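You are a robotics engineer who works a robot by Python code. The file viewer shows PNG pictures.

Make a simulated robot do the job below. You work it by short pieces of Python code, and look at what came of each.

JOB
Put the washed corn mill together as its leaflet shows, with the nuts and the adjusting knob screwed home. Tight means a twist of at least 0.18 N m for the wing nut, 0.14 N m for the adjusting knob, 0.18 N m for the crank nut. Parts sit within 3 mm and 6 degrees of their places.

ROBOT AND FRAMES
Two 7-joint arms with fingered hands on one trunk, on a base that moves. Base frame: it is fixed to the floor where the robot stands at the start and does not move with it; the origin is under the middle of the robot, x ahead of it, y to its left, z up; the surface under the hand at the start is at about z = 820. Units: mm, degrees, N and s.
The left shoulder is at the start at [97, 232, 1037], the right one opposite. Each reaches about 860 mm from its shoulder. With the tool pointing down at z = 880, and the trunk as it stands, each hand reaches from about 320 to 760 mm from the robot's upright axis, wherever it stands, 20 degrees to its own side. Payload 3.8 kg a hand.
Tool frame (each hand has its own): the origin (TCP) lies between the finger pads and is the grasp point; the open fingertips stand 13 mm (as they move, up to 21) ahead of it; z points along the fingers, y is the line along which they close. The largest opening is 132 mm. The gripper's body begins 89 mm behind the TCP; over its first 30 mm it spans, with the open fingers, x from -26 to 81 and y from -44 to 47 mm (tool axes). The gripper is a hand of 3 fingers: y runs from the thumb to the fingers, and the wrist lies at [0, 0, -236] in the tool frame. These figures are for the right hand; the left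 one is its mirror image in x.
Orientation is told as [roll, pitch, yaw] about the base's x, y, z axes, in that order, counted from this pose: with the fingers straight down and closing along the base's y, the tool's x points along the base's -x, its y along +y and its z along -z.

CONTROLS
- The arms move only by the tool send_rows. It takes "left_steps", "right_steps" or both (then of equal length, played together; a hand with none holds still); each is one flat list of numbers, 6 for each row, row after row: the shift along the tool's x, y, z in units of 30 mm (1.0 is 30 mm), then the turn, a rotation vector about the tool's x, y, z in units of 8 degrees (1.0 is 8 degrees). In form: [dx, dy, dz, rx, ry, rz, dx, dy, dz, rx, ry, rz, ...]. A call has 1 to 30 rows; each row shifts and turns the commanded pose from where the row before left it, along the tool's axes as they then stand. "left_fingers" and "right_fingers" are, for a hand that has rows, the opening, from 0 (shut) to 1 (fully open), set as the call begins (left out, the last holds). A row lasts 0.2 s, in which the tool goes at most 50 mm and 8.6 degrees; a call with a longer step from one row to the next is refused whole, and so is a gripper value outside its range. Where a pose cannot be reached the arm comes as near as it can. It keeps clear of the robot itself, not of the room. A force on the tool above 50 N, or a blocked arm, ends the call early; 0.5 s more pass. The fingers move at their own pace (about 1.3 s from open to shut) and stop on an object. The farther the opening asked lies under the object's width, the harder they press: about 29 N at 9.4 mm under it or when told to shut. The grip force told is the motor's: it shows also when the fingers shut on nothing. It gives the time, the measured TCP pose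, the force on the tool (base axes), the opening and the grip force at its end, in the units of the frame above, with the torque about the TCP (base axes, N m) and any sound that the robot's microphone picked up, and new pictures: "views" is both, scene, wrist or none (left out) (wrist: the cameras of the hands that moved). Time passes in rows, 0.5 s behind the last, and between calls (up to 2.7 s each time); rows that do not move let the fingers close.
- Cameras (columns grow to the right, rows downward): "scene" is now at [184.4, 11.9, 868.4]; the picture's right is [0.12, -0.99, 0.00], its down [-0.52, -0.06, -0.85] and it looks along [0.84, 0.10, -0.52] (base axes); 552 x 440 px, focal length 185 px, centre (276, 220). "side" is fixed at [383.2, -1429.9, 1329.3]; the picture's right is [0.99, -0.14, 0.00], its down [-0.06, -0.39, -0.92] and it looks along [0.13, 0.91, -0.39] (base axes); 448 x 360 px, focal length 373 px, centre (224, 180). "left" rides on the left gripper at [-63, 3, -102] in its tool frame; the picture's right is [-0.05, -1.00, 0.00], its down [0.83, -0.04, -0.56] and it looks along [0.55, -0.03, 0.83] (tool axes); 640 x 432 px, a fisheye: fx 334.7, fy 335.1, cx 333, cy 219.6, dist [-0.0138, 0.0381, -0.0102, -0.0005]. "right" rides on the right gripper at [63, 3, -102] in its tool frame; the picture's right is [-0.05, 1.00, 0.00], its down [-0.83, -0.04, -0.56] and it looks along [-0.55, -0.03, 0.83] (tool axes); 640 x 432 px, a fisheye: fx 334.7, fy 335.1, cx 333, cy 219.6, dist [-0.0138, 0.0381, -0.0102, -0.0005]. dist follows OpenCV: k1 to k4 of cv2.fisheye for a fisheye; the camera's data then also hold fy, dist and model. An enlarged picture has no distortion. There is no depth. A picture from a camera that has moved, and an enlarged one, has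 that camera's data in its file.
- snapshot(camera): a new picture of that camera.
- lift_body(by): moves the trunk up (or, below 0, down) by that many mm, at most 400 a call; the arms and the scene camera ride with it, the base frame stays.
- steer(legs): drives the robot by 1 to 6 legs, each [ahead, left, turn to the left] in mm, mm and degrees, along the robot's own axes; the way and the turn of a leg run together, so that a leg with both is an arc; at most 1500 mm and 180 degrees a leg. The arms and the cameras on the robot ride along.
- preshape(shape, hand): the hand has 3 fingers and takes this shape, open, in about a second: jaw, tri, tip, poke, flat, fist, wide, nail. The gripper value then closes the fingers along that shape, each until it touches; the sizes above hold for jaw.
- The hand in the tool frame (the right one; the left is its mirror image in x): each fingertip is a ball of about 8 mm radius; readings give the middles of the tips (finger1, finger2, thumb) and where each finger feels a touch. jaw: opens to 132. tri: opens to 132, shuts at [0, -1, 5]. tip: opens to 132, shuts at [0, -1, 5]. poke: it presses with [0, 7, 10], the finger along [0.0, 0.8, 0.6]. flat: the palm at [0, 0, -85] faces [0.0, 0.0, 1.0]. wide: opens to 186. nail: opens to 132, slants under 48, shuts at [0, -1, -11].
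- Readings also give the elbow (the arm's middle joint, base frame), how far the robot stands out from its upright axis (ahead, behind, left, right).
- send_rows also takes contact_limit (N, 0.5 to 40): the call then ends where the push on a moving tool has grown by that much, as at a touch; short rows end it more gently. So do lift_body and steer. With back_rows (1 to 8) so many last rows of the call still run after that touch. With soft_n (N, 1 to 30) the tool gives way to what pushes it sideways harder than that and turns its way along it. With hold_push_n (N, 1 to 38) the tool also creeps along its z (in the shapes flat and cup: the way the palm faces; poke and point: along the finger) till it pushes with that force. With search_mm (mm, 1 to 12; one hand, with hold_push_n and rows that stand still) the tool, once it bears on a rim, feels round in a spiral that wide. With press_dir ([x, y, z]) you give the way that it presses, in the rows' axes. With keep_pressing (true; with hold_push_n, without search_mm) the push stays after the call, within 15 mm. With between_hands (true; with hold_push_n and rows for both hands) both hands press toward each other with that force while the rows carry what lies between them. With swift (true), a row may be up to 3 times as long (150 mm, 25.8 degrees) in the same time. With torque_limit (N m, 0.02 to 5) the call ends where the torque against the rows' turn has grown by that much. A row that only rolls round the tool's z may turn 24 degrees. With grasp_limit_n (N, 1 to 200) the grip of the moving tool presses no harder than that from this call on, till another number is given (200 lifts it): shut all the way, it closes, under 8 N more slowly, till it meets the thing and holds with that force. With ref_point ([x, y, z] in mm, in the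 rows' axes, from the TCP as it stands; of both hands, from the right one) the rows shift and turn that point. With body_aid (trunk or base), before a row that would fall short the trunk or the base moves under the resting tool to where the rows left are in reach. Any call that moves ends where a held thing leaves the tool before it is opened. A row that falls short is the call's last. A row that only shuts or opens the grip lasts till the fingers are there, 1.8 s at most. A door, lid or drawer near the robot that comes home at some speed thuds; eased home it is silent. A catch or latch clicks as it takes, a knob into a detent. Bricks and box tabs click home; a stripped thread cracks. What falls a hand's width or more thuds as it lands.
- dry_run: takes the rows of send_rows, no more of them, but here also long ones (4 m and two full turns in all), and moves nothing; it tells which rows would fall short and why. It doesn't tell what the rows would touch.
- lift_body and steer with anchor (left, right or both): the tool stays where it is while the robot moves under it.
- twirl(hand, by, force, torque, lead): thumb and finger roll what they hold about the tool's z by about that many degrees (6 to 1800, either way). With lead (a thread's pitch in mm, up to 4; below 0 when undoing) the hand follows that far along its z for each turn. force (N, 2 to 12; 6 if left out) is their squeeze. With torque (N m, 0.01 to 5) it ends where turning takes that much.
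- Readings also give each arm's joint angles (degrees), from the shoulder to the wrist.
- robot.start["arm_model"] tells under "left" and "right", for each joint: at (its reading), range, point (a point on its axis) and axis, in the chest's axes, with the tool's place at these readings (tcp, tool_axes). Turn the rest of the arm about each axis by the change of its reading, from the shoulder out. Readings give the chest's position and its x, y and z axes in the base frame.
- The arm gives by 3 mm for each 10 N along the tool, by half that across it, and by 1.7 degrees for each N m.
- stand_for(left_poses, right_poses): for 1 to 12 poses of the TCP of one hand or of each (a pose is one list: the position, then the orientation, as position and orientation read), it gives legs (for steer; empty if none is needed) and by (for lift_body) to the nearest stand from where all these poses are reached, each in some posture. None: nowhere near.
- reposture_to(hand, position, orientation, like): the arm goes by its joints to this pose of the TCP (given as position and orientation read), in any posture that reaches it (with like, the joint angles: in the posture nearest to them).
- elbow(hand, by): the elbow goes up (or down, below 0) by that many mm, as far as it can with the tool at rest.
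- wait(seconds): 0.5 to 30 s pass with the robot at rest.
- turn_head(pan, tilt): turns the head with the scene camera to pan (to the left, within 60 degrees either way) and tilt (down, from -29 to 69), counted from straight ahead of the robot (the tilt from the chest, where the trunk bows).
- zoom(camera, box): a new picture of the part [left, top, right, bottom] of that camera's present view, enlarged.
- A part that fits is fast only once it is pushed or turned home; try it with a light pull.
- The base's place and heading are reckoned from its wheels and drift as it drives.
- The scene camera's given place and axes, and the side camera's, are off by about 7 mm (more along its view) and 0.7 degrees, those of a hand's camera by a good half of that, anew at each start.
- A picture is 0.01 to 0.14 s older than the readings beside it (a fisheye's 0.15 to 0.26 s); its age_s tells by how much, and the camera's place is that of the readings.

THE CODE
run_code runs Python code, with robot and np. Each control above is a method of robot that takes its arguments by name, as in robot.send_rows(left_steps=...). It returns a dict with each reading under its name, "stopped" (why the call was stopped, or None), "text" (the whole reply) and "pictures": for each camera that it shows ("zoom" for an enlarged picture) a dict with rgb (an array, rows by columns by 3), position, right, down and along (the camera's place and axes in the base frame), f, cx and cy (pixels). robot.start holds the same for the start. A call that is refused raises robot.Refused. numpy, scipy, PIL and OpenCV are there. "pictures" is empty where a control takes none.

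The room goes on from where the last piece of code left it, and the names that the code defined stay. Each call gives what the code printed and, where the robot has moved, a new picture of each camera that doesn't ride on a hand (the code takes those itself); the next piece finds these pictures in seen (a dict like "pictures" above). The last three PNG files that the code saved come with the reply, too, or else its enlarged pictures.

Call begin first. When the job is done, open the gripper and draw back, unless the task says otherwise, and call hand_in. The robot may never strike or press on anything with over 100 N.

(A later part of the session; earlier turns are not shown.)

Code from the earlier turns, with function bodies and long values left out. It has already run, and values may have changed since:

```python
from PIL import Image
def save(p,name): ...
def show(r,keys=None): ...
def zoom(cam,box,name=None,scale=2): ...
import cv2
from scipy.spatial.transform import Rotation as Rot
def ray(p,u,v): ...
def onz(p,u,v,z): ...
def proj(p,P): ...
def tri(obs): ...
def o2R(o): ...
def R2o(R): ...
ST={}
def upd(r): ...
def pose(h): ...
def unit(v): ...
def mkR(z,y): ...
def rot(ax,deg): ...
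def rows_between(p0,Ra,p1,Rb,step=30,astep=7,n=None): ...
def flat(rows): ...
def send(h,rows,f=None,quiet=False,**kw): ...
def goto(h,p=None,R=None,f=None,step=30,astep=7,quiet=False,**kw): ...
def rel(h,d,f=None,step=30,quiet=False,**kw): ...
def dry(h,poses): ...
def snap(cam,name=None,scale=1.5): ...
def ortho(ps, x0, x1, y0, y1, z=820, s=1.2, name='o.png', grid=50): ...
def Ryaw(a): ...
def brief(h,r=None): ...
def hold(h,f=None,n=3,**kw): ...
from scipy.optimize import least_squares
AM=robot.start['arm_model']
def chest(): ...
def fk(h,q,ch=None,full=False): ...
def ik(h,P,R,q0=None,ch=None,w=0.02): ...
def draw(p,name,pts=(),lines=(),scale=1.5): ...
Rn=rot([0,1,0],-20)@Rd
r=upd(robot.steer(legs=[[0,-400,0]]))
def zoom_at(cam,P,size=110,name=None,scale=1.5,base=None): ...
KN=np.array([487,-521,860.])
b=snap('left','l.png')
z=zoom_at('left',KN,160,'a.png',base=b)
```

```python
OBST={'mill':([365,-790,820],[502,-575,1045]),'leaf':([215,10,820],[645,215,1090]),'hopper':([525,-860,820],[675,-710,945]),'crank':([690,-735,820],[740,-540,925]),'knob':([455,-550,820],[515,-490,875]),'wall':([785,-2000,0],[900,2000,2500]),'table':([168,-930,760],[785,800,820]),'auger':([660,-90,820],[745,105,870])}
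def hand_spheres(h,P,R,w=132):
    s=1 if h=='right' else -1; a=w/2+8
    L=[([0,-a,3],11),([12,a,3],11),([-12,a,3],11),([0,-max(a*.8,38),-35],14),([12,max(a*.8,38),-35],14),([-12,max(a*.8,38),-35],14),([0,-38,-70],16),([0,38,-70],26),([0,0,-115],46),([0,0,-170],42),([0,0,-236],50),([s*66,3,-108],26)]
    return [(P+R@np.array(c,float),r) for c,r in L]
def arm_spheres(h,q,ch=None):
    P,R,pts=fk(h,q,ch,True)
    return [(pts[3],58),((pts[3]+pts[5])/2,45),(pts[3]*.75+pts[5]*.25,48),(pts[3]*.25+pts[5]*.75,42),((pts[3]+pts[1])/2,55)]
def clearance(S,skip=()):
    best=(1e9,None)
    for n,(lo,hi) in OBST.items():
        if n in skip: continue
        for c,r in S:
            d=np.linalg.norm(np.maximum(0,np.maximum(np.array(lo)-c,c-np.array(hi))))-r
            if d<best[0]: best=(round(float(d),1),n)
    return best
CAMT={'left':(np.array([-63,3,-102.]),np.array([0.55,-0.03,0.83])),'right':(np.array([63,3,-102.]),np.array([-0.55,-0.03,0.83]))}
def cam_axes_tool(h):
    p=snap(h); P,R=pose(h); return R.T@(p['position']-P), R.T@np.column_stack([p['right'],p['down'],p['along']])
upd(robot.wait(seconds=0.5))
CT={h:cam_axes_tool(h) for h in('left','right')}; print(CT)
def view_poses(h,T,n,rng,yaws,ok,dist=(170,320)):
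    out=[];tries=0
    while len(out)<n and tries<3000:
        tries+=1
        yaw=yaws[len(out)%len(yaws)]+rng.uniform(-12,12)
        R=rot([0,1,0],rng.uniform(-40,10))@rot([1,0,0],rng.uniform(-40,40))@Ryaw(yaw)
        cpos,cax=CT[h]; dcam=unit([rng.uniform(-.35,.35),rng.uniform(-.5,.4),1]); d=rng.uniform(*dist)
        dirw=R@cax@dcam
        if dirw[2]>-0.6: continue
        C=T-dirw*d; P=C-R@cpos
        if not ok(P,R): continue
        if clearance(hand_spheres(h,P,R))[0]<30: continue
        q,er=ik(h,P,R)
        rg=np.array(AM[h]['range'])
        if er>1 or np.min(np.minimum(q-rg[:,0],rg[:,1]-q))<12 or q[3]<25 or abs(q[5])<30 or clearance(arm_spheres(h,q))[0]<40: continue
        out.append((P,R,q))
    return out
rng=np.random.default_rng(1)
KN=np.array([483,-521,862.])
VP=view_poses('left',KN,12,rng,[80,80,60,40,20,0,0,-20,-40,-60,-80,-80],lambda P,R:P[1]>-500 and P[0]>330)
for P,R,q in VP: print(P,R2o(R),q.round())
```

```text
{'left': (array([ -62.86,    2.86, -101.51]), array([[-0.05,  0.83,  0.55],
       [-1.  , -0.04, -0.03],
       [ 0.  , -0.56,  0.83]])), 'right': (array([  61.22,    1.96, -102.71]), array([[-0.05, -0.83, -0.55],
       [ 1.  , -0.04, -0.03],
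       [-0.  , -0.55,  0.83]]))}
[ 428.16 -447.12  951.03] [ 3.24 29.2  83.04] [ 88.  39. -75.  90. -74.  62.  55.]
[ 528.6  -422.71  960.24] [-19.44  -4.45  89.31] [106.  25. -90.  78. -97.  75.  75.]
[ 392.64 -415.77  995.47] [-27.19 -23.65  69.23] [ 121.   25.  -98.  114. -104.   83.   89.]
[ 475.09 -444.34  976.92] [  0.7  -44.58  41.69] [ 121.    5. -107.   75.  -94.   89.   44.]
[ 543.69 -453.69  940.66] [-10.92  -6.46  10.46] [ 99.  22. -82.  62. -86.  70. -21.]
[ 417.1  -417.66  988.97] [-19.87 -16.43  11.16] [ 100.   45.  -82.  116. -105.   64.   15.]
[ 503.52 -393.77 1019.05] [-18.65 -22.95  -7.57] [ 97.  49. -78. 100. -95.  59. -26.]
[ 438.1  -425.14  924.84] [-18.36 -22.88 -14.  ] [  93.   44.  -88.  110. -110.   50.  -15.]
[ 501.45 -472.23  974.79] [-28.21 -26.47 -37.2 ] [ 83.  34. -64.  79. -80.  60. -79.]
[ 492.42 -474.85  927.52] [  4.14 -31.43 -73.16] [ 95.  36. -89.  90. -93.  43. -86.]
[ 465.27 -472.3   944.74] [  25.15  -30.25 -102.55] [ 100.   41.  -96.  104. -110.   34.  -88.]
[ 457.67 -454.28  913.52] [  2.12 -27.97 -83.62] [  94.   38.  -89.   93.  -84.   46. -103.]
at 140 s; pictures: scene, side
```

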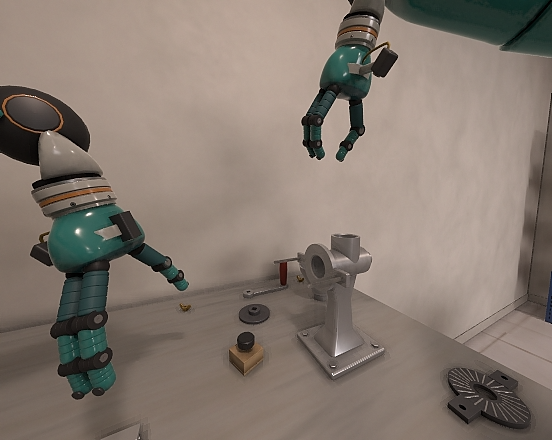

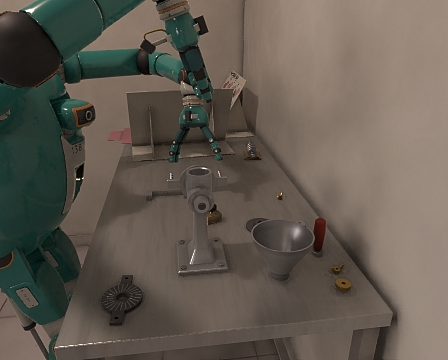

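```python
def path_clear(h,P1,R1,skip=(),w=None):
    p0,Ra=pose(h); rv=Rot.from_matrix(Ra.T@R1).as_rotvec(); w=ST[h+'_gripper_width'] if w is None else w
    return min((clearance(hand_spheres(h,p0+(np.array(P1)-p0)*t,Ra@Rot.from_rotvec(rv*t).as_matrix(),w),skip) for t in np.linspace(0,1,15)),key=lambda x:x[0])
def seg_knob(z,T):
    im=cv2.GaussianBlur(np.asarray(z['rgb']).astype('float32'),(0,0),1.2); g=im.mean(2); rb=(im[...,0]-im[...,2])/(g+1)
    u=proj(z,T); d=np.linalg.norm(T-z['position']); rr=14*z['f']/d
    yy,xx=np.mgrid[:g.shape[0],:g.shape[1]]
    near=np.hypot(xx-u[0],yy-u[1])<rr*2.3
    core=np.percentile(g[np.hypot(xx-u[0],yy-u[1])<rr*.9],35)
    m=((g<core+24)&(rb<0.33)&near).astype('uint8')
    m=cv2.morphologyEx(m,cv2.MORPH_OPEN,np.ones((7,7),'uint8'))
    n,lab,st,cen=cv2.connectedComponentsWithStats(m); k=1+np.argmax(st[1:,4])
    hull=cv2.convexHull(np.column_stack(np.nonzero(lab==k))[:,::-1].astype('int32')); M=cv2.moments(hull)
    return np.array([M['m10']/M['m00'],M['m01']/M['m00']]),hull,M['m00']
CAL={'left':[],'right':[],'scene':[]}
def take_cal(cam,T):
    b=snap(cam); z=zoom_at(cam,T,110 if cam!='scene' else 92,base=b)
    c,hull,A=seg_knob(z,T)
    CAL[cam].append(dict(z=z,c=c,hull=hull,A=A,pose=pose(cam) if cam!='scene' else None,q=ST.get(cam+'_joint angles'),ch=chest()))
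def montage(L,name,cols=4,sz=270):
    ims=[]
    for d in L:
        im=np.ascontiguousarray(np.asarray(d['z']['rgb']).astype('uint8')).copy(); cv2.polylines(im,[d['hull']],True,(0,255,0),1)
        r_=int(np.sqrt(d['A'])*0.9); c=d['c'].astype(int); im=cv2.copyMakeBorder(im,r_,r_,r_,r_,0)
        ims.append(cv2.resize(im[c[1]:c[1]+2*r_,c[0]:c[0]+2*r_],(sz,sz),interpolation=cv2.INTER_AREA))
    while len(ims)%cols: ims.append(ims[0]*0)
    Image.fromarray(np.vstack([np.hstack(ims[i:i+cols]) for i in range(0,len(ims),cols)])).save(name)
for P,R,q in VP:
    c=path_clear('left',P,R)
    if c[0]<22: print('skip',c); continue
    r=goto('left',P,R,step=15,astep=6,quiet=True)
    if r['stopped']: break
    upd(robot.wait(seconds=1)); print(c,pose('left')[0]-P,ST['left_elbow'],np.round(ST['left_joint angles']))
    take_cal('left',KN)
montage(CAL['left'],'m.png')
```

```text
(65.1, 'knob') [ 0.64  0.02 -0.23] [317.8, -70.9, 1177.0] [ 88.  39. -74.  90. -74.  63.  55.]
(64.6, 'knob') [0.2  1.01 0.16] [327.9, -169.2, 1246.0] [105.  26. -90.  78. -98.  74.  76.]
(71.1, 'knob') [-0.74 -2.03  0.03] [311.4, -191.8, 1310.5] [ 118.   25.  -95.  114. -105.   86.   88.]
(30.7, 'mill') [0.11 0.94 0.58] [300.9, -291.2, 1269.8] [ 117.    6. -102.   76.  -99.   93.   44.]
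(31.6, 'mill') [-0.29  0.99 -2.16] [333.4, -174.2, 1214.1] [100.  23. -86.  63. -83.  68. -21.]
(51.8, 'mill') [-0.9  -1.34  1.13] [310.7, -64.6, 1271.3] [ 106.   45.  -88.  116. -104.   60.   17.]
(74.6, 'mill') [ 1.48 -0.93 -0.85] [302.5, -42.3, 1270.4] [103.  49. -85. 100. -91.  54. -26.]
(65.1, 'table') [-0.4   0.44  1.86] [312.9, -52.3, 1224.7] [  96.   45.  -91.  110. -109.   48.  -14.]
(47.5, 'mill') [-0.85 -0.27  0.31] [322.9, -82.9, 1189.3] [ 91.  37. -77.  80. -70.  52. -81.]
(44.3, 'knob') [ 1.48  0.75 -1.52] [324.4, -94.8, 1197.6] [ 94.  36. -87.  90. -94.  44. -87.]
(42.2, 'knob') [-0.17 -1.   -0.14] [319.0, -69.2, 1216.3] [  96.   41.  -90.  104. -112.   38.  -90.]
(46.7, 'knob') [-0.67  0.58 -0.02] [321.5, -81.7, 1204.5] [  94.   38.  -88.   92.  -84.   47. -103.]
at 173 s; pictures: scene, side, m.png
```

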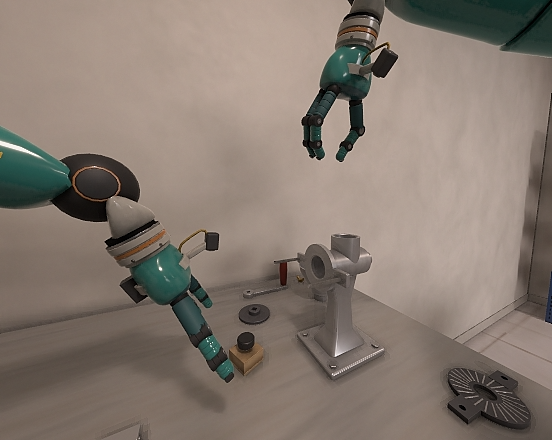

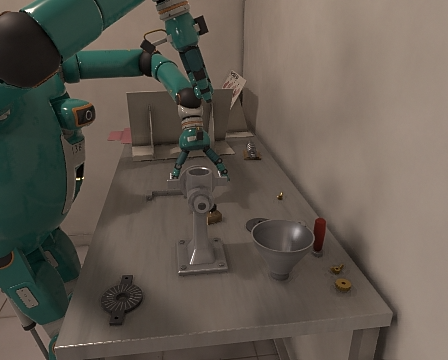

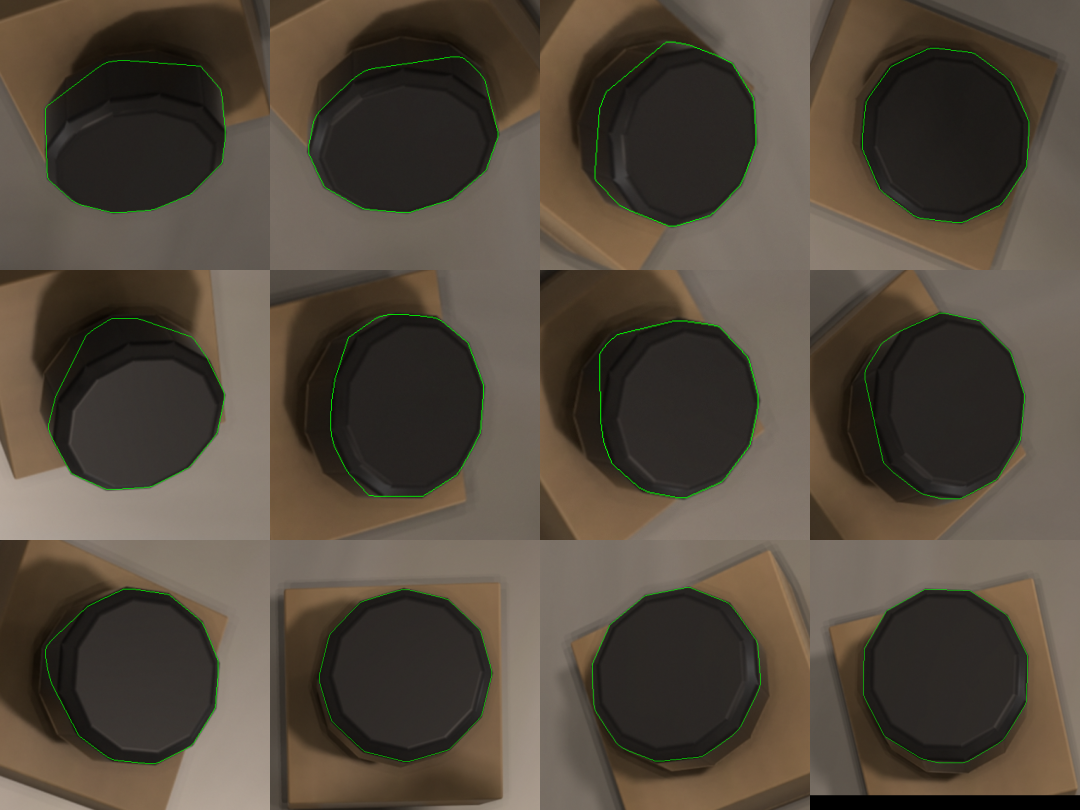

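```python
from scipy.ndimage import map_coordinates, gaussian_filter
def projN(p,P):
    q=np.asarray(P,float)-np.array(p['position']); c=np.stack([q@p['right'],q@p['down'],q@p['along']],-1)
    if p.get('model')=='fisheye':
        rr=np.hypot(c[...,0],c[...,1])+1e-9; th=np.arctan2(rr,c[...,2]); k=p['dist']
        td=th*(1+k[0]*th**2+k[1]*th**4+k[2]*th**6+k[3]*th**8)
        return np.stack([p['cx']+p['f']*td*c[...,0]/rr,p['cy']+p['fy']*td*c[...,1]/rr],-1)
    return np.stack([p['cx']+p['f']*c[...,0]/c[...,2],p['cy']+p['f']*c[...,1]/c[...,2]],-1)
def fit_top(d,ztop=868,r0=11.7):
    z=d['z']; g=gaussian_filter(np.asarray(z['rgb']).astype(float).mean(2),1.0)
    c0=onz(z,*d['c'],ztop-4); c0[2]=ztop
    gy,gx=np.gradient(g); 
    A=np.radians(np.arange(0,360,4)); dirs=np.c_[np.cos(A),np.sin(A),0*A]
    best=None
    # coarse: uniform disc inside, edge at the rim
    for dx in np.arange(-5,5.1,.5):
        for dy in np.arange(-5,5.1,.5):
            c=c0+[dx,dy,0]
            u=projN(z,c+dirs[None]*np.array([r0-1.5,r0-.7,r0+.7])[:,None,None]); v=map_coordinates(g,[u[...,1],u[...,0]],order=1)
            s=np.mean(np.minimum(np.abs(v[2]-v[1]),6))-2*np.mean(np.abs(v[:2]-np.median(v[:2])))
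            if best is None or s>best[0]: best=(s,c)
    c=best[1]
    for it in range(2):
        rs=np.arange(r0-2,r0+1.6,.05); u=projN(z,c+dirs[:,None]*rs[None,:,None]); v=map_coordinates(g,[u[...,1],u[...,0]],order=1)
        dv=np.abs(v-v[:,:8].mean(1,keepdims=True)); hit=dv>2.5; ok=hit.any(1); k=hit.argmax(1)
        pts=(c+dirs*rs[k][:,None])[ok]
        s=least_squares(lambda x:np.hypot(pts[:,0]-x[0],pts[:,1]-x[1])-x[2],[c[0],c[1],r0],loss='cauchy',f_scale=.2)
        c=np.array([s.x[0],s.x[1],ztop])
    d['c2']=proj(z,c); d['r']=s.x[2]; d['hull']=np.round(projN(z,c+dirs*s.x[2])).astype('int32')
    return c,s.x[2],np.median(np.abs(s.fun))
for d in CAL['left']: print(fit_top(d))
montage(CAL['left'],'m.png')
def corr(p,x):
    A=np.column_stack([p['right'],p['down'],p['along']]); q=dict(p)
    q['position']=np.array(p['position'])+A@x[:3]; B=A@Rot.from_rotvec(np.radians(x[3:6])).as_matrix()
    q['right'],q['down'],q['along']=B[:,0],B[:,1],B[:,2]; return q
def solve(L,use_reading=None):
    def f(x):
        out=[]
        for d in L:
            z=d['z']
            if use_reading:
                P,R=d['pose']; z=dict(z); z['position']=P+R@CT[use_reading][0]; B=R@CT[use_reading][1]; z['right'],z['down'],z['along']=B.T
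            q=corr(z,x); out+=list((proj(q,x[6:9])-d['c2'])/q['f']*np.linalg.norm(x[6:9]-q['position']))
        return np.r_[out,x[:3]*.3/4,x[3:6]*.3/.4]
    s=least_squares(f,np.r_[np.zeros(6),KN]); return s.x,s.fun[:-6].reshape(-1,2)
for ur in (None,'left'):
    x,res=solve(CAL['left'],ur); print(x,res.std()); print(res.T)
```

```text
(array([ 478.67, -513.65,  868.  ]), np.float64(12.947915023332177), np.float64(0.09957745331202084))
(array([ 478.58, -512.21,  868.  ]), np.float64(12.803331471957085), np.float64(0.11415147248025459))
(array([ 476.2 , -514.32,  868.  ]), np.float64(12.891316715363319), np.float64(0.11998200589658481))
(array([ 477.51, -513.32,  868.  ]), np.float64(12.966445582807976), np.float64(0.10126729179362393))
(array([ 480.99, -512.59,  868.  ]), np.float64(12.661553738638824), np.float64(0.12236266613558833))
(array([ 479.  , -512.91,  868.  ]), np.float64(12.92797206858673), np.float64(0.11871706354343559))
(array([ 479.78, -512.58,  868.  ]), np.float64(12.785663333378343), np.float64(0.15259177436191607))
(array([ 477.64, -512.06,  868.  ]), np.float64(12.85172896003454), np.float64(0.11319051318163265))
(array([ 481.98, -514.02,  868.  ]), np.float64(12.61679944980119), np.float64(0.11990844408545609))
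(array([ 480.45, -515.54,  868.  ]), np.float64(12.79084490141308), np.float64(0.11909676551969639))
(array([ 480.87, -513.29,  868.  ]), np.float64(12.827023921699109), np.float64(0.11008808554943972))
(array([ 480.93, -514.26,  868.  ]), np.float64(12.787490849152654), np.float64(0.10702866166437985))
[   1.67   -0.53   -0.74   -0.03   -0.02   -0.61  480.07 -515.85  864.89] 0.6687692004464261
[[-0.41  0.26 -0.29  0.39 -0.17  0.33 -0.16  0.01 -0.08 -1.28  0.66  0.66]
 [ 0.22  0.04 -0.53  0.4  -0.08  0.88 -0.06 -1.68  0.52  1.33 -1.19  0.23]]
[   1.58    1.31   -2.55    0.21    0.03   -0.29  479.68 -515.32  865.96] 0.5616175665057305
[[-0.33  0.01  0.27 -0.55  0.61  0.32  0.07 -1.41 -0.38  0.09  0.2   1.17]
 [ 0.51  0.26 -0.01  0.27  0.17 -1.07  0.34 -0.1  -0.65 -0.36  0.88 -0.19]]
at 173 s; pictures: m.png
```

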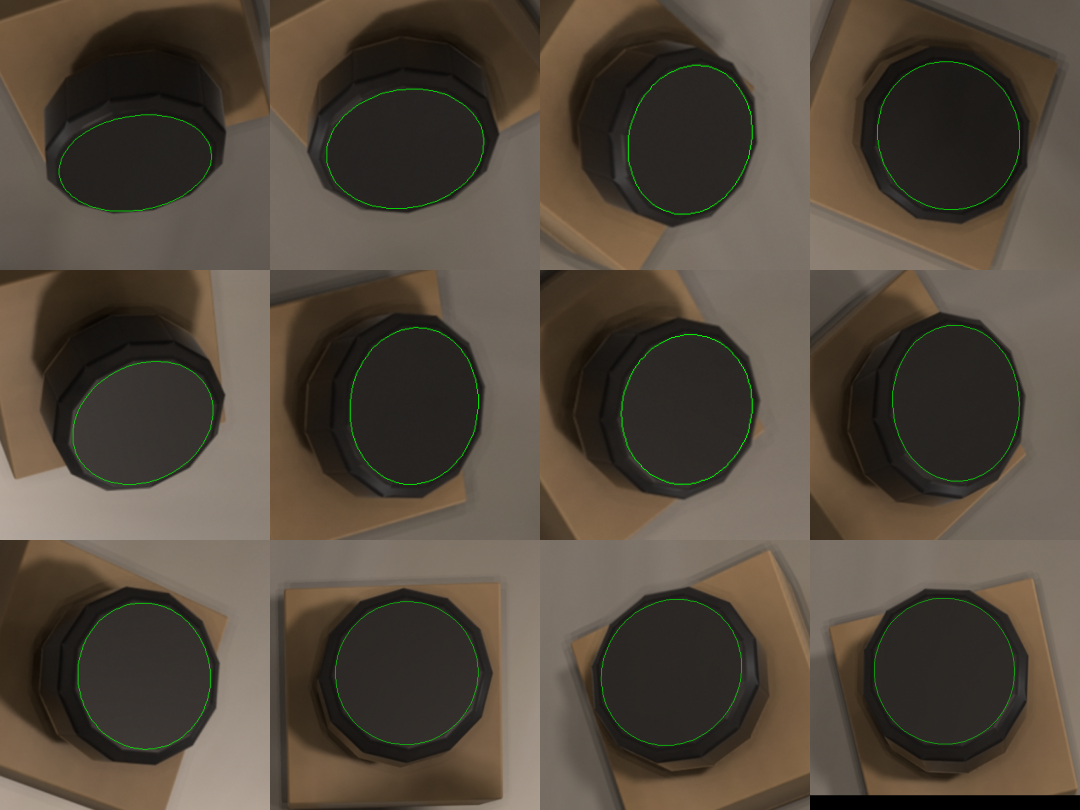

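```python
L=CAL['left']
cp=[];cr=[];fkp=[]
for d in L:
    P,R=d['pose'];z=d['z']; cp.append(R.T@(z['position']-P)); cr.append(R.T@np.column_stack([z['right'],z['down'],z['along']]))
    Pf,Rf=fk('left',d['q'],d['ch']); fkp.append(np.r_[Pf-P,np.degrees(Rot.from_matrix(Rf@R.T).as_rotvec())])
cp=np.array(cp); print(cp.mean(0),cp.std(0)); Rm=Rot.from_matrix(cr).mean(); print(Rm.as_matrix(), np.degrees((Rm.inv()*Rot.from_matrix(cr)).as_rotvec()).std(0))
print(np.array(fkp).mean(0),np.array(fkp).std(0))
CT['left']=(np.array([-63,3,-102.])*.5+cp.mean(0)*.5,Rm.as_matrix())
def fused(h,z,PR,q,ch,w):
    P,R=PR; Pf,Rf=fk(h,q,ch); cpos,cax=CT[h]
    pos=[z['position'],P+R@cpos,Pf+Rf@cpos]; ax=[np.column_stack([z['right'],z['down'],z['along']]),R@cax,Rf@cax]
    o=dict(z); o['position']=np.average(pos,0,w); B=Rot.from_matrix(ax).mean(weights=w).as_matrix(); o['right'],o['down'],o['along']=B.T; return o
def solve2(h,L,w,T0=None):
    Z=[fused(h,d['z'],d['pose'],d['q'],d['ch'],w) if h!='scene' else d['z'] for d in L]
    ang=[d['r']/np.linalg.norm(onz(d['z'],*d['c2'],868)-d['z']['position']) for d in L]
    def f(x):
        out=[]
        for d,z,a in zip(L,Z,ang):
            q=corr(z,x); dist=np.linalg.norm(x[6:9]-q['position']); out+=list((proj(q,x[6:9])-d['c2'])/q['f']*dist)+[(x[9]/a-dist)*.3]
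        return np.r_[out,x[:3]*.4/(2.5 if h!='scene' else 5),x[3:6]*.4/(.3 if h!='scene' else .5),([] if T0 is None else (x[6:10]-T0)*[3,3,3,30])]
    s=least_squares(f,np.r_[np.zeros(6),KN,12.8]); cov=np.linalg.inv(s.jac.T@s.jac)*.16
    return s.x,s.fun[:3*len(L)].reshape(-1,3),np.sqrt(np.diag(cov))
for w in ([1,0,0],[0,1,0],[0,0,1],[1,1,0],[1,1,1]):
    x,res,sd=solve2('left',L,w); print(w,x,res.std(0))
print(sd)
```

```text
[ -62.72    2.63 -102.12] [1.25 0.59 0.66]
[[-0.05  0.83  0.55]
 [-1.   -0.04 -0.03]
 [ 0.   -0.55  0.83]] [0.08 0.06 0.1 ]
[-0.01 -0.04  0.43 -0.   -0.    0.04] [0.7  0.64 0.93 0.06 0.06 0.08]
[1, 0, 0] [   1.78   -0.45   -0.72   -0.02   -0.05   -0.54  479.95 -515.78  865.     13.06] [0.5  0.81 0.55]
[0, 1, 0] [   1.75    0.56   -2.04    0.07   -0.07   -0.26  479.56 -515.32  865.97   13.09] [0.62 0.51 0.59]
[0, 0, 1] [   2.94   -0.16   -0.81   -0.09   -0.39   -0.39  479.45 -515.13  866.15   13.02] [0.29 0.38 0.55]
[1, 1, 0] [   1.76    0.06   -1.38    0.02   -0.06   -0.4   479.75 -515.55  865.49   13.07] [0.44 0.35 0.56]
[1, 1, 1] [   2.15   -0.01   -1.19   -0.01   -0.17   -0.4   479.65 -515.41  865.71   13.05] [0.29 0.32 0.55]
[0.57 0.65 0.44 0.15 0.14 0.11 0.18 0.24 0.41 0.04]
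at 173 s; pictures: none, as the robot has not moved
```

```python
WF=[1,1,2]
x,res,sd=solve2('left',CAL['left'],WF); XC={'left':x[:6]}; KT=x[6:10].copy(); print(x)
def pose(h):
    P=np.array(ST[h+'_position'],float); R=o2R(ST[h+'_orientation']); Pf,Rf=fk(h,ST[h+'_joint angles'])
    return (P+2*Pf)/3, Rot.from_matrix([R,Rf]).mean(weights=[1,1.5]).as_matrix()
def rawpose(h): return np.array(ST[h+'_position'],float), o2R(ST[h+'_orientation'])
def take_cal(cam,T):
    b=snap(cam); z=zoom_at(cam,T,110 if cam!='scene' else 92,base=b)
    c,hull,A=seg_knob(z,T)
    CAL[cam].append(dict(z=z,c=c,hull=hull,A=A,pose=rawpose(cam) if cam!='scene' else None,q=ST.get(cam+'_joint angles'),ch=chest()))
goto('left',[460,-330,1020],rot([0,1,0],-15)@Ryaw(-60),step=20)
goto('left',[470,-130,1150],rot([0,1,0],-15)@Ryaw(-30),step=20)
M=np.diag([-1.,1,1]); CT['right']=(M@CT['left'][0], M@CT['left'][1]@np.diag([-1.,1,1])); print(CT['right'])
KN=np.array([479.6,-515.4,860])
rng=np.random.default_rng(2)
VP=view_poses('right',KN,11,rng,[0,0,20,40,60,80,40,0,-30,-60,-80],lambda P,R:P[1]>-520 and P[1]<-380 and P[0]>330,dist=(190,340))
for P,R,q in VP: print(P,R2o(R),q.round(),fk('right',q,None,True)[2][3].round())
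```

```text
[   2.35   -0.05   -1.09   -0.03   -0.22   -0.4   479.6  -515.34  865.82   13.04]
left: p=[ 458.9 -329.1 1019.7] o=[ 12.9  -7.9 -60.7] F=[ 0.1 -0.9  0. ] T=[ 0.03 -0.03 -0.02] w=131.6 g=0.2 q=[114  49 -95 105 -86  70 -71]
left: p=[ 468.2 -129.8 1151. ] o=[  7.7 -12.9 -30.8] F=[ 0.  -0.1 -0.3] T=[ 0.03 -0.04  0.  ] w=131.6 g=0.0 q=[122  78 -93 102 -74  83 -73]
(array([  62.86,    2.82, -102.06]), array([[-0.05, -0.83, -0.55],
       [ 1.  , -0.04, -0.03],
       [-0.  , -0.55,  0.83]]))
[ 407.59 -422.94  930.59] [-17.75 -14.48  11.56] [105.  30. -93. 105.  80. -86.  -1.] [ 331. -645. 1249.]
[ 374.99 -451.02  980.26] [-24.07 -22.41  11.59] [117.  32. -98. 118.  82. -89.  13.] [ 315. -638. 1314.]
[ 427.19 -440.78 1029.  ] [-41.43 -12.57  21.19] [ 127.   21. -106.   96.   95.  -94.  -13.] [ 294. -567. 1348.]
[ 406.82 -453.08  995.8 ] [-11.65  25.02  48.67] [ 116.   26. -101.   81.  114.  -96.  -70.] [ 319. -607. 1300.]
[ 430.49 -441.08  924.72] [-44.04  -3.88  46.18] [ 113.   19. -107.  104.   72.  -91.  -25.] [ 324. -579. 1266.]
[ 530.48 -508.46 1071.86] [ 5.47 12.32 85.09] [ 114.   32.  -95.   53.  112. -100. -132.] [ 320. -642. 1301.]
[ 392.29 -472.38 1017.5 ] [-24.52   1.05  44.82] [117.  40. -94. 113.  92. -89. -40.] [ 306. -683. 1327.]
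[ 407.59 -426.87 1036.8 ] [-16.54 -17.23 -10.66] [121.  32. -95.  99. 100. -90.  11.] [ 305. -631. 1339.]
[ 442.61 -382.89  971.7 ] [-30.29 -10.93 -29.75] [ 115.    4. -107.   48.  115. -102.    3.] [ 301. -496. 1249.]
[ 460.1  -438.06 1021.82] [  7.88  -0.38 -60.23] [102.  45. -78.  96.  95. -82.  43.] [ 315. -728. 1261.]
[ 402.37 -445.87  887.36] [  8.02  -2.64 -79.  ] [ 85.  40. -79. 108.  74. -83.  76.] [ 318. -734. 1163.]
at 178 s; pictures: scene, side
```

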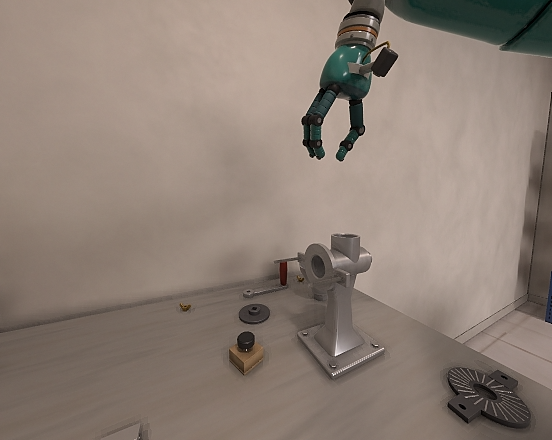

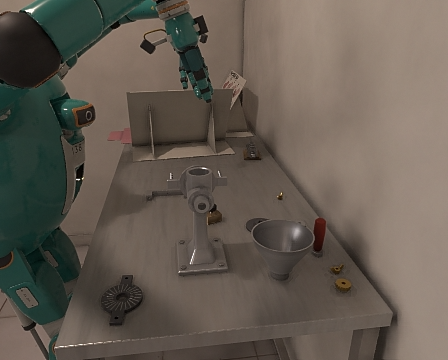

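```python
goto('right',[440,-450,1150],Rn,f=1,step=20)
for P,R,q in VP[:-1]:
    c=path_clear('right',P,R,w=132)
    if c[0]<25: print('skip',c); continue
    r=goto('right',P,R,step=15,astep=6,quiet=True)
    if r['stopped']: break
    upd(robot.wait(seconds=1)); print(c,pose('right')[0]-P,ST['right_elbow'],np.round(ST['right_joint angles']))
    take_cal('right',KN)
    if ST['right_elbow'][2]<1180: print('elbow low'); break
goto('right',[440,-450,1150],Rn,step=20)
goto('right',[420,-680,1200],Rn,step=25)
for d in CAL['right']: fit_top(d)
montage(CAL['right'],'m.png')
x,res,sd=solve2('right',CAL['right'],WF,KT); print(x,res.std(0),sd); print(res.T)
```

```text
right: p=[ 440.1 -448.9 1150.7] o=[ -0.3 -20.   -0.1] F=[-0.5  0.8 -0.4] T=[-0.01  0.    0.  ] w=130.8 g=0.1 q=[ 106   46  -60  104   89 -101  -10]
(54.1, 'mill') [-0.17 -0.19 -0.49] [335.9, -660.2, 1194.8] [ 94.  29. -82. 105.  72. -97.  -4.]
(43.5, 'mill') [1.   1.63 0.09] [328.5, -654.7, 1267.5] [108.  32. -89. 118.  77. -99.  11.]
(45.1, 'mill') [-1.45 -1.98 -0.62] [304.2, -580.3, 1325.6] [ 122.   22. -100.   96.   90. -100.  -13.]
(62.7, 'mill') [-0.58  1.    1.79] [326.2, -612.6, 1272.0] [ 110.   26.  -92.   80.  107. -103.  -68.]
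(39.4, 'table') [0.02 0.84 0.52] [324.4, -580.6, 1265.4] [ 112.   19. -107.  103.   72.  -91.  -25.]
(40.0, 'table') [ 1.17 -0.13 -0.42] [321.0, -641.2, 1293.9] [ 112.   31.  -91.   52.  108. -103. -132.]
(42.6, 'mill') [-1.23 -0.77 -1.06] [300.3, -676.6, 1346.6] [121.  40. -98. 113.  94. -84. -41.]
(42.3, 'mill') [1.14 0.73 0.04] [300.9, -623.0, 1350.9] [123.  31. -98.  98. 102. -87.  10.]
(69.0, 'mill') [-0.05  1.33  1.75] [302.2, -498.8, 1245.9] [ 113.    4. -103.   48.  112. -104.    4.]
(89.7, 'mill') [-0.14 -0.64 -0.27] [300.8, -712.6, 1328.3] [116.  45. -97.  96. 108. -68.  40.]
right: p=[ 439.5 -450.2 1149.2] o=[  0.  -20.6   0.3] F=[0.3 0.3 0.4] T=[-0.02 -0.01 -0.01] w=130.8 g=0.0 q=[127  52 -89 105 102 -79 -12]
right: p=[ 420.  -681.1 1199.9] o=[  0.  -20.1  -0.3] F=[-0.2  0.5 -0.2] T=[ 0.    0.02 -0.01] w=130.8 g=0.0 q=[127  89 -88 112 107 -88 -40]
[  -0.51   -1.19    1.24   -0.1    -0.13   -0.27  479.41 -515.45  865.85   13.04] [0.37 0.35 0.52] [0.79 0.78 0.43 0.16 0.16 0.14 0.11 0.11 0.13 0.01]
[[ 0.63 -0.2   0.04 -0.24  0.04 -0.67 -0.26  0.49  0.32 -0.09]
 [ 0.23 -0.06  0.29  0.25 -0.4  -0.18  0.16  0.52 -0.66 -0.28]
 [ 0.18  0.32  0.24 -0.54 -0.55  1.28 -0.32  0.02  0.49 -0.18]]
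at 218 s; pictures: scene, side, m.png
```

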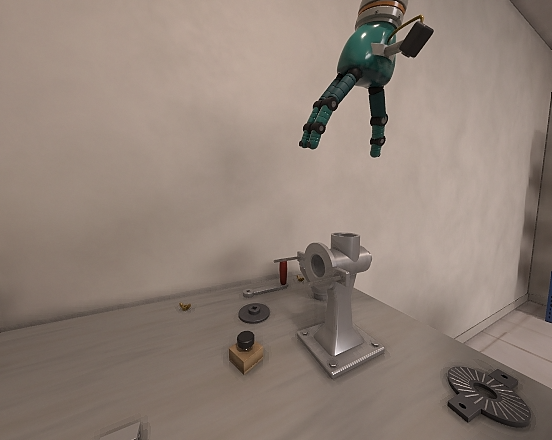

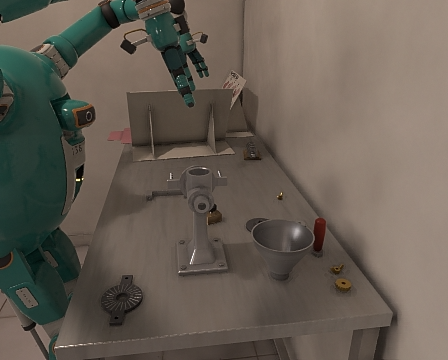

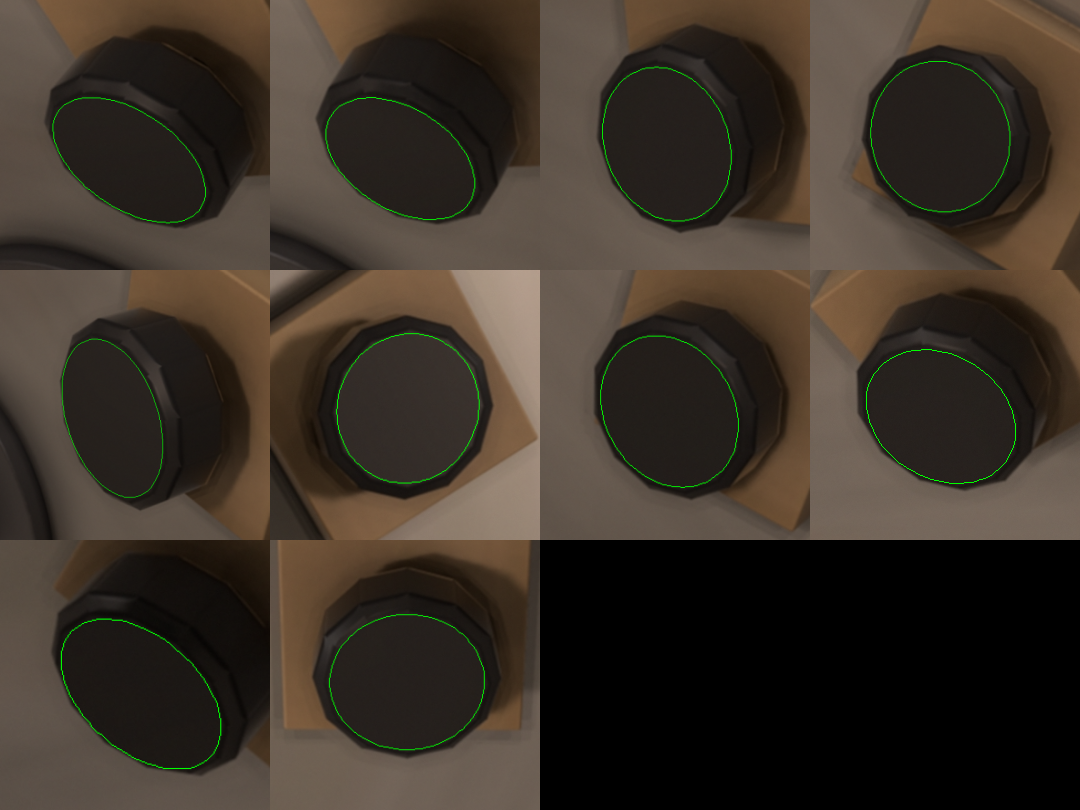

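```python
XC['right']=x[:6]
for pan,tilt in [(-20,35),(-55,10),(-55,55),(20,55),(20,15),(-20,5),(-20,62),(-50,33),(15,35),(0,20)]:
    upd(robot.turn_head(pan=pan,tilt=tilt)); upd(robot.wait(seconds=0.5))
    b=snap('scene'); u=proj(b,KN)
    if not(25<u[0]<527 and 25<u[1]<415): print('out',pan,tilt,u); continue
    take_cal('scene',KN); print(u,fit_top(CAL['scene'][-1],r0=12.5))
montage(CAL['scene'],'m.png')
x,res,sd=solve2('scene',CAL['scene'],WF,KT); print(x,res.std(0),sd); print(res.T)
```

```text
[265.66 208.86] (array([ 479.04, -514.11,  868.  ]), np.float64(12.48511849654717), np.float64(0.14078652627911747))
[152.99 338.1 ] (array([ 482.8 , -522.07,  868.  ]), np.float64(12.83804973343872), np.float64(0.13428786176453578))
[204.1  122.45] (array([ 484.9 , -524.97,  868.  ]), np.float64(11.732043476281097), np.float64(0.44078466564169183))
[442.56 145.12] (array([ 484.35, -513.26,  868.  ]), np.float64(12.734106562792656), np.float64(0.47893970172362543))
[442.58 328.97] (array([ 488.12, -510.53,  868.  ]), np.float64(12.99990918997485), np.float64(0.13429318682373026))
[264.75 342.69] (array([ 488.97, -518.81,  868.  ]), np.float64(13.019154910261225), np.float64(0.13005302571080257))
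[264.24 105.04] (array([ 482.86, -523.5 ,  868.  ]), np.float64(11.57137935459632), np.float64(0.5304143010543161))
[165.09 231.75] (array([ 475.25, -518.32,  868.  ]), np.float64(12.429867977006834), np.float64(0.16973445744961868))
[403.5 227.9] (array([ 480.84, -508.16,  868.  ]), np.float64(12.613619226833023), np.float64(0.15757604410327541))
[340.99 276.39] (array([ 486.25, -513.05,  868.  ]), np.float64(12.837717145745671), np.float64(0.13567178220901432))
[  -3.97    2.27   -5.85   -0.6     0.38   -0.23  479.96 -514.98  865.32   12.84] [3.13 3.45 4.73] [0.42 0.43 0.16 0.07 0.06 0.03 0.13 0.13 0.13 0.01]
[[ 2.67 -2.18 -3.51 -3.55  3.04  0.37 -5.02  0.22  4.49  2.49]
 [-4.07 -3.03  4.18  5.32  0.37 -1.56  2.89 -5.85 -1.39 -1.64]
 [ 0.67  0.13 10.85 -0.63 -2.23 -0.82 11.47  1.35 -1.   -0.92]]
at 237 s; pictures: scene, side, m.png
```

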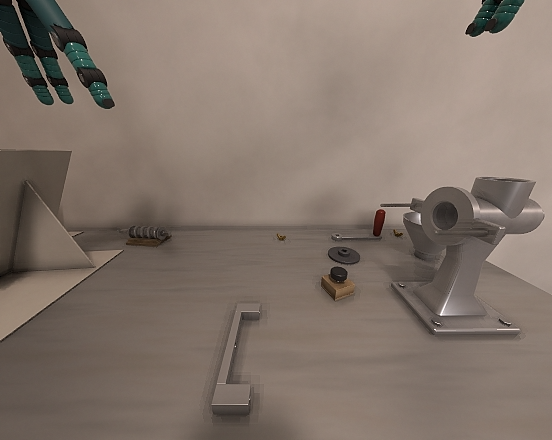

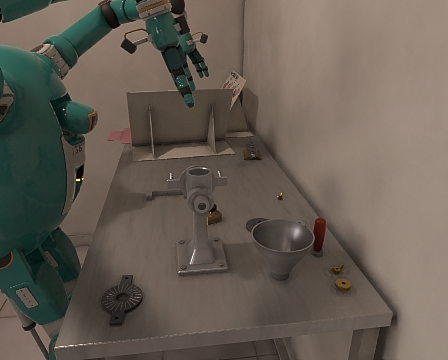

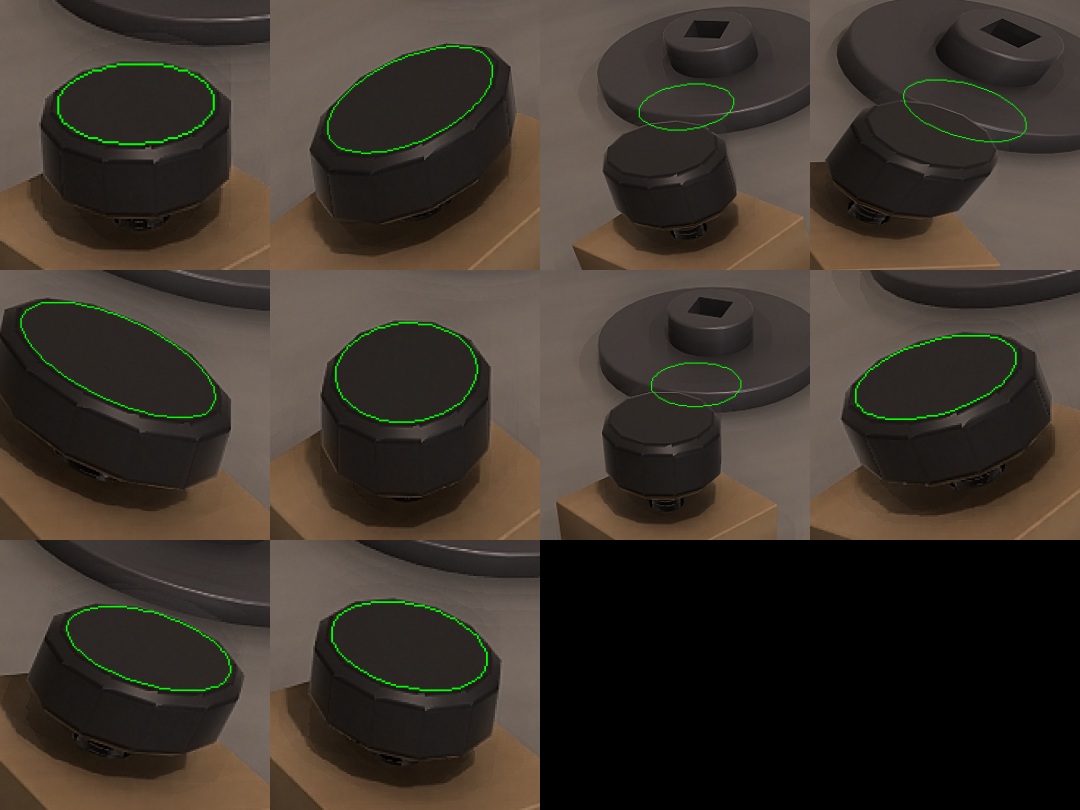

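```python
good=[d for i,d in enumerate(CAL['scene']) if i not in (2,3,6)]
x,res,sd=solve2('scene',good,WF,KT); print(x,res.std(0),sd); print(res.T)
for i in (2,3,6):
    d=CAL['scene'][i]; d['c']=proj(corr(d['z'],x),KT[:3]-[0,0,4]); print(fit_top(d,r0=12.3))
x,res,sd=solve2('scene',CAL['scene'],WF,KT); print(x,res.std(0),sd); print(res.T)
montage(CAL['scene'],'m.png')
```

```text
[   2.14    0.95   -9.83   -0.22   -0.1     0.41  479.68 -515.37  865.84   13.02] [0.33 0.23 0.59] [0.67 0.76 0.32 0.13 0.09 0.04 0.13 0.13 0.13 0.01]
[[-0.01  0.04 -0.05 -0.13  0.69 -0.49 -0.1 ]
 [-0.1   0.01  0.2   0.38 -0.13 -0.39 -0.1 ]
 [ 1.08 -0.03 -0.33 -0.38  1.11  0.73  0.17]]
(array([ 468.66, -512.18,  868.  ]), np.float64(12.181510532806575), np.float64(0.1282683422409221))
(array([ 471.1 , -504.63,  868.  ]), np.float64(12.310899355797895), np.float64(0.14612978493817952))
(array([ 469.45, -509.9 ,  868.  ]), np.float64(12.19914044152997), np.float64(0.1517170160263186))
[   1.95    0.43   -9.57   -0.3    -0.08    0.38  479.74 -515.4   865.86   13.  ] [0.38 0.27 0.67] [0.43 0.44 0.16 0.07 0.06 0.03 0.13 0.13 0.13 0.01]
[[ 0.07  0.    0.59 -0.8  -0.06 -0.14  0.13  0.57 -0.23 -0.04]
 [-0.19 -0.03  0.02 -0.56  0.43  0.32 -0.02 -0.23 -0.23 -0.04]
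 [ 0.99 -0.21  1.17  0.89 -0.57 -0.58  1.07  1.01  0.57 -0.01]]
at 237 s; pictures: m.png
```

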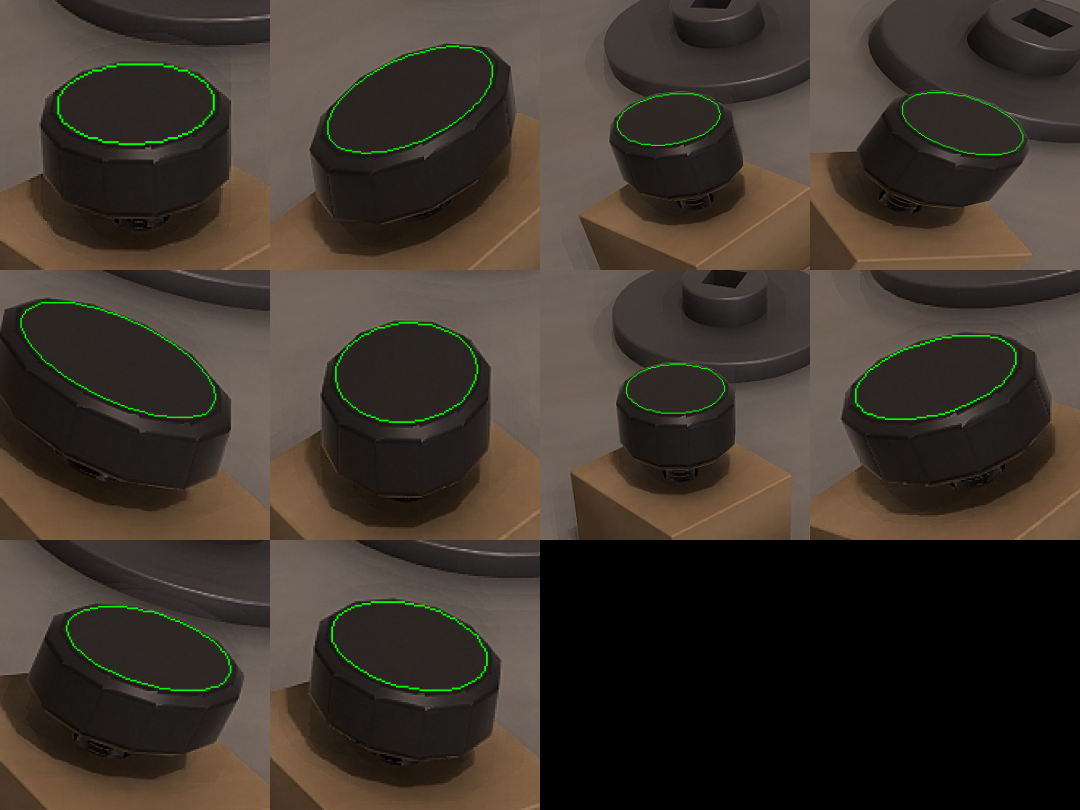

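```python
XC['scene']=x[:6]; XC['side']=np.zeros(6)
def fix(cam,p):
    if cam in('left','right'): p=fused(cam,p,rawpose(cam),ST[cam+'_joint angles'],chest(),WF)
    return corr(p,XC[cam])
_snap=snap; _zoom=zoom
def snap(cam,name=None,scale=1.5): return fix(cam,_snap(cam,name,scale))
def zoom(cam,box,name=None,scale=2): return fix(cam,_zoom(cam,box,name,scale))
def rest(s=0.8): return upd(robot.wait(seconds=s))
def take_cal(*a): raise RuntimeError('done')
goto('right',[300,-720,1260],Rn,step=25)
RA=Ryaw(-94)
print(robot.stand_for(left_poses=[[700,-30,848,0,0,-94],[700,-30,930,0,0,-94]])['text'])
print(robot.stand_for(left_poses=[[700,-30,848]+list(R2o(rot([0,1,0],-10)@RA))])['text'])
goto('left',[640,-70,1020],rot([0,1,0],-30)@RA,step=20)
rest(); l=snap('left','l.png'); z=zoom_at('left',[700,5,845],330,'a.png',base=l); AZ1=z
```

```text
right: p=[ 299.6 -721.5 1261.1] o=[ -0.2 -20.   -0.2] F=[-0.2  0.1  0. ] T=[0.02 0.03 0.01] w=130.8 g=0.1 q=[ 138  104  -81  121  118 -104  -40]
legs: [[75.0, 150.0, 0.0], [0.0, 0.0, -15.0]]
by: -100.0
legs: [[75.0, 0.0, 0.0], [0.0, 0.0, -15.0]]
by: -100.0
left: p=[ 641.8  -72.6 1023. ] o=[ 30.2   2.3 -93.1] F=[ 0.2 -0.4 -0.2] T=[-0.01 -0.02  0.03] w=131.6 g=0.0 q=[ 101   66  -95   78  -90   54 -148]
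at 243 s; pictures: scene, side, l.png, a.png
```

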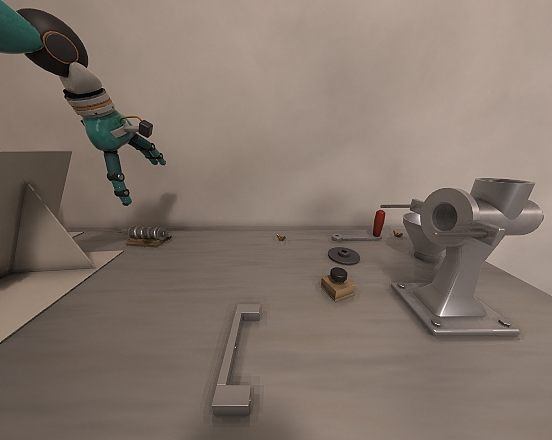

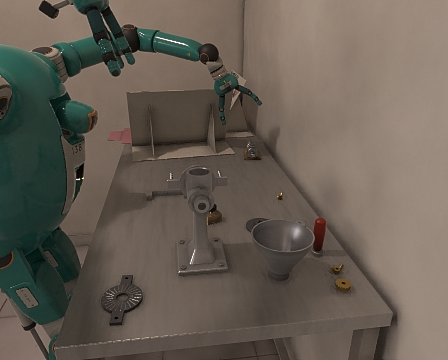

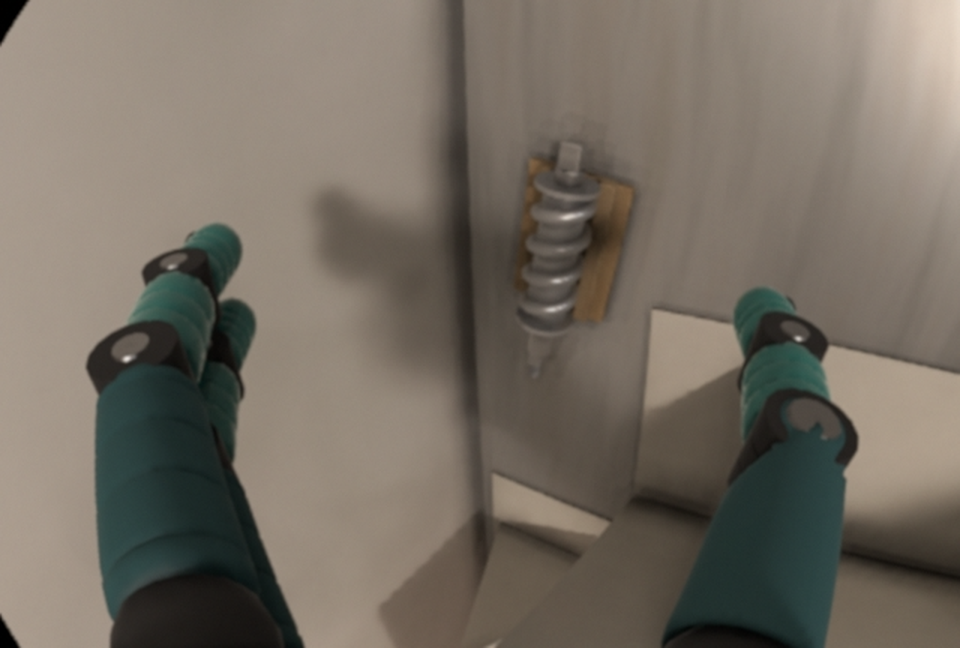

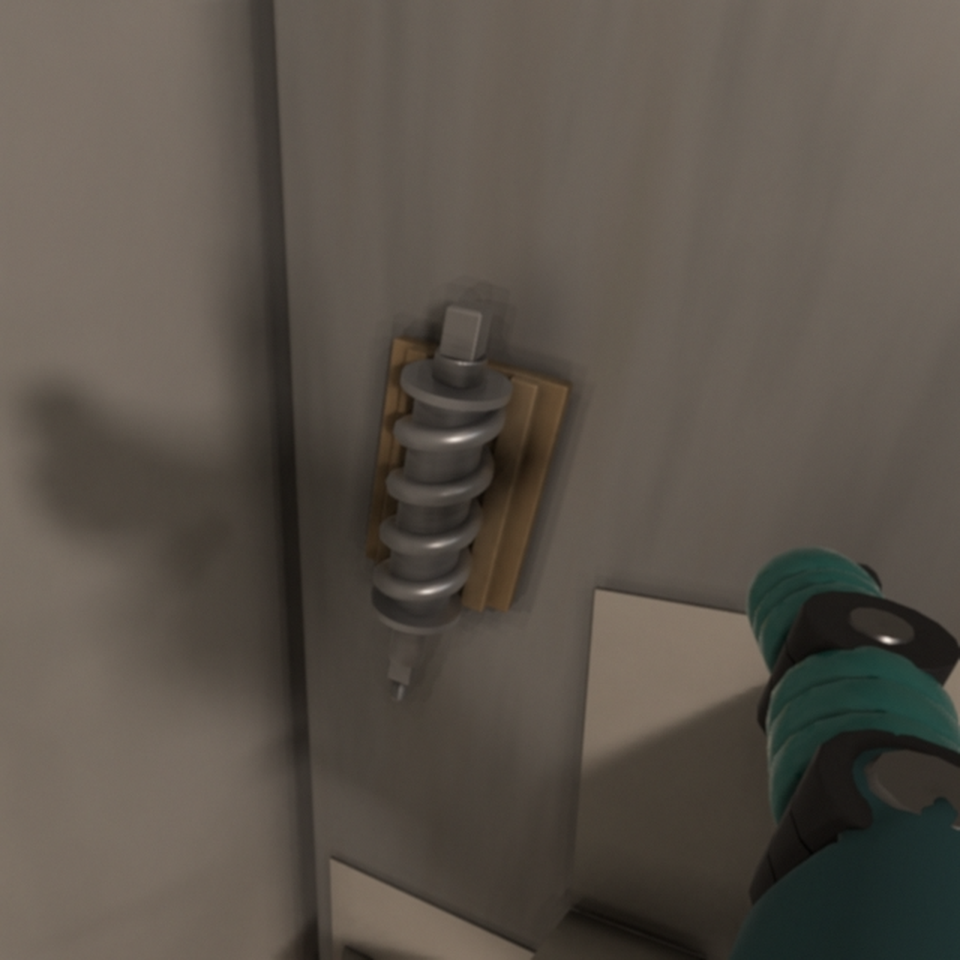

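```python
AZ1=zoom_at('left',[702,0,845],200,'a.png',base=l)
upd(robot.turn_head(pan=35,tilt=22)); rest()
AZ2=zoom_at('scene',[702,10,845],60,'b.png',2)
```

```text
at 245 s; pictures: scene, side, a.png, b.png
```

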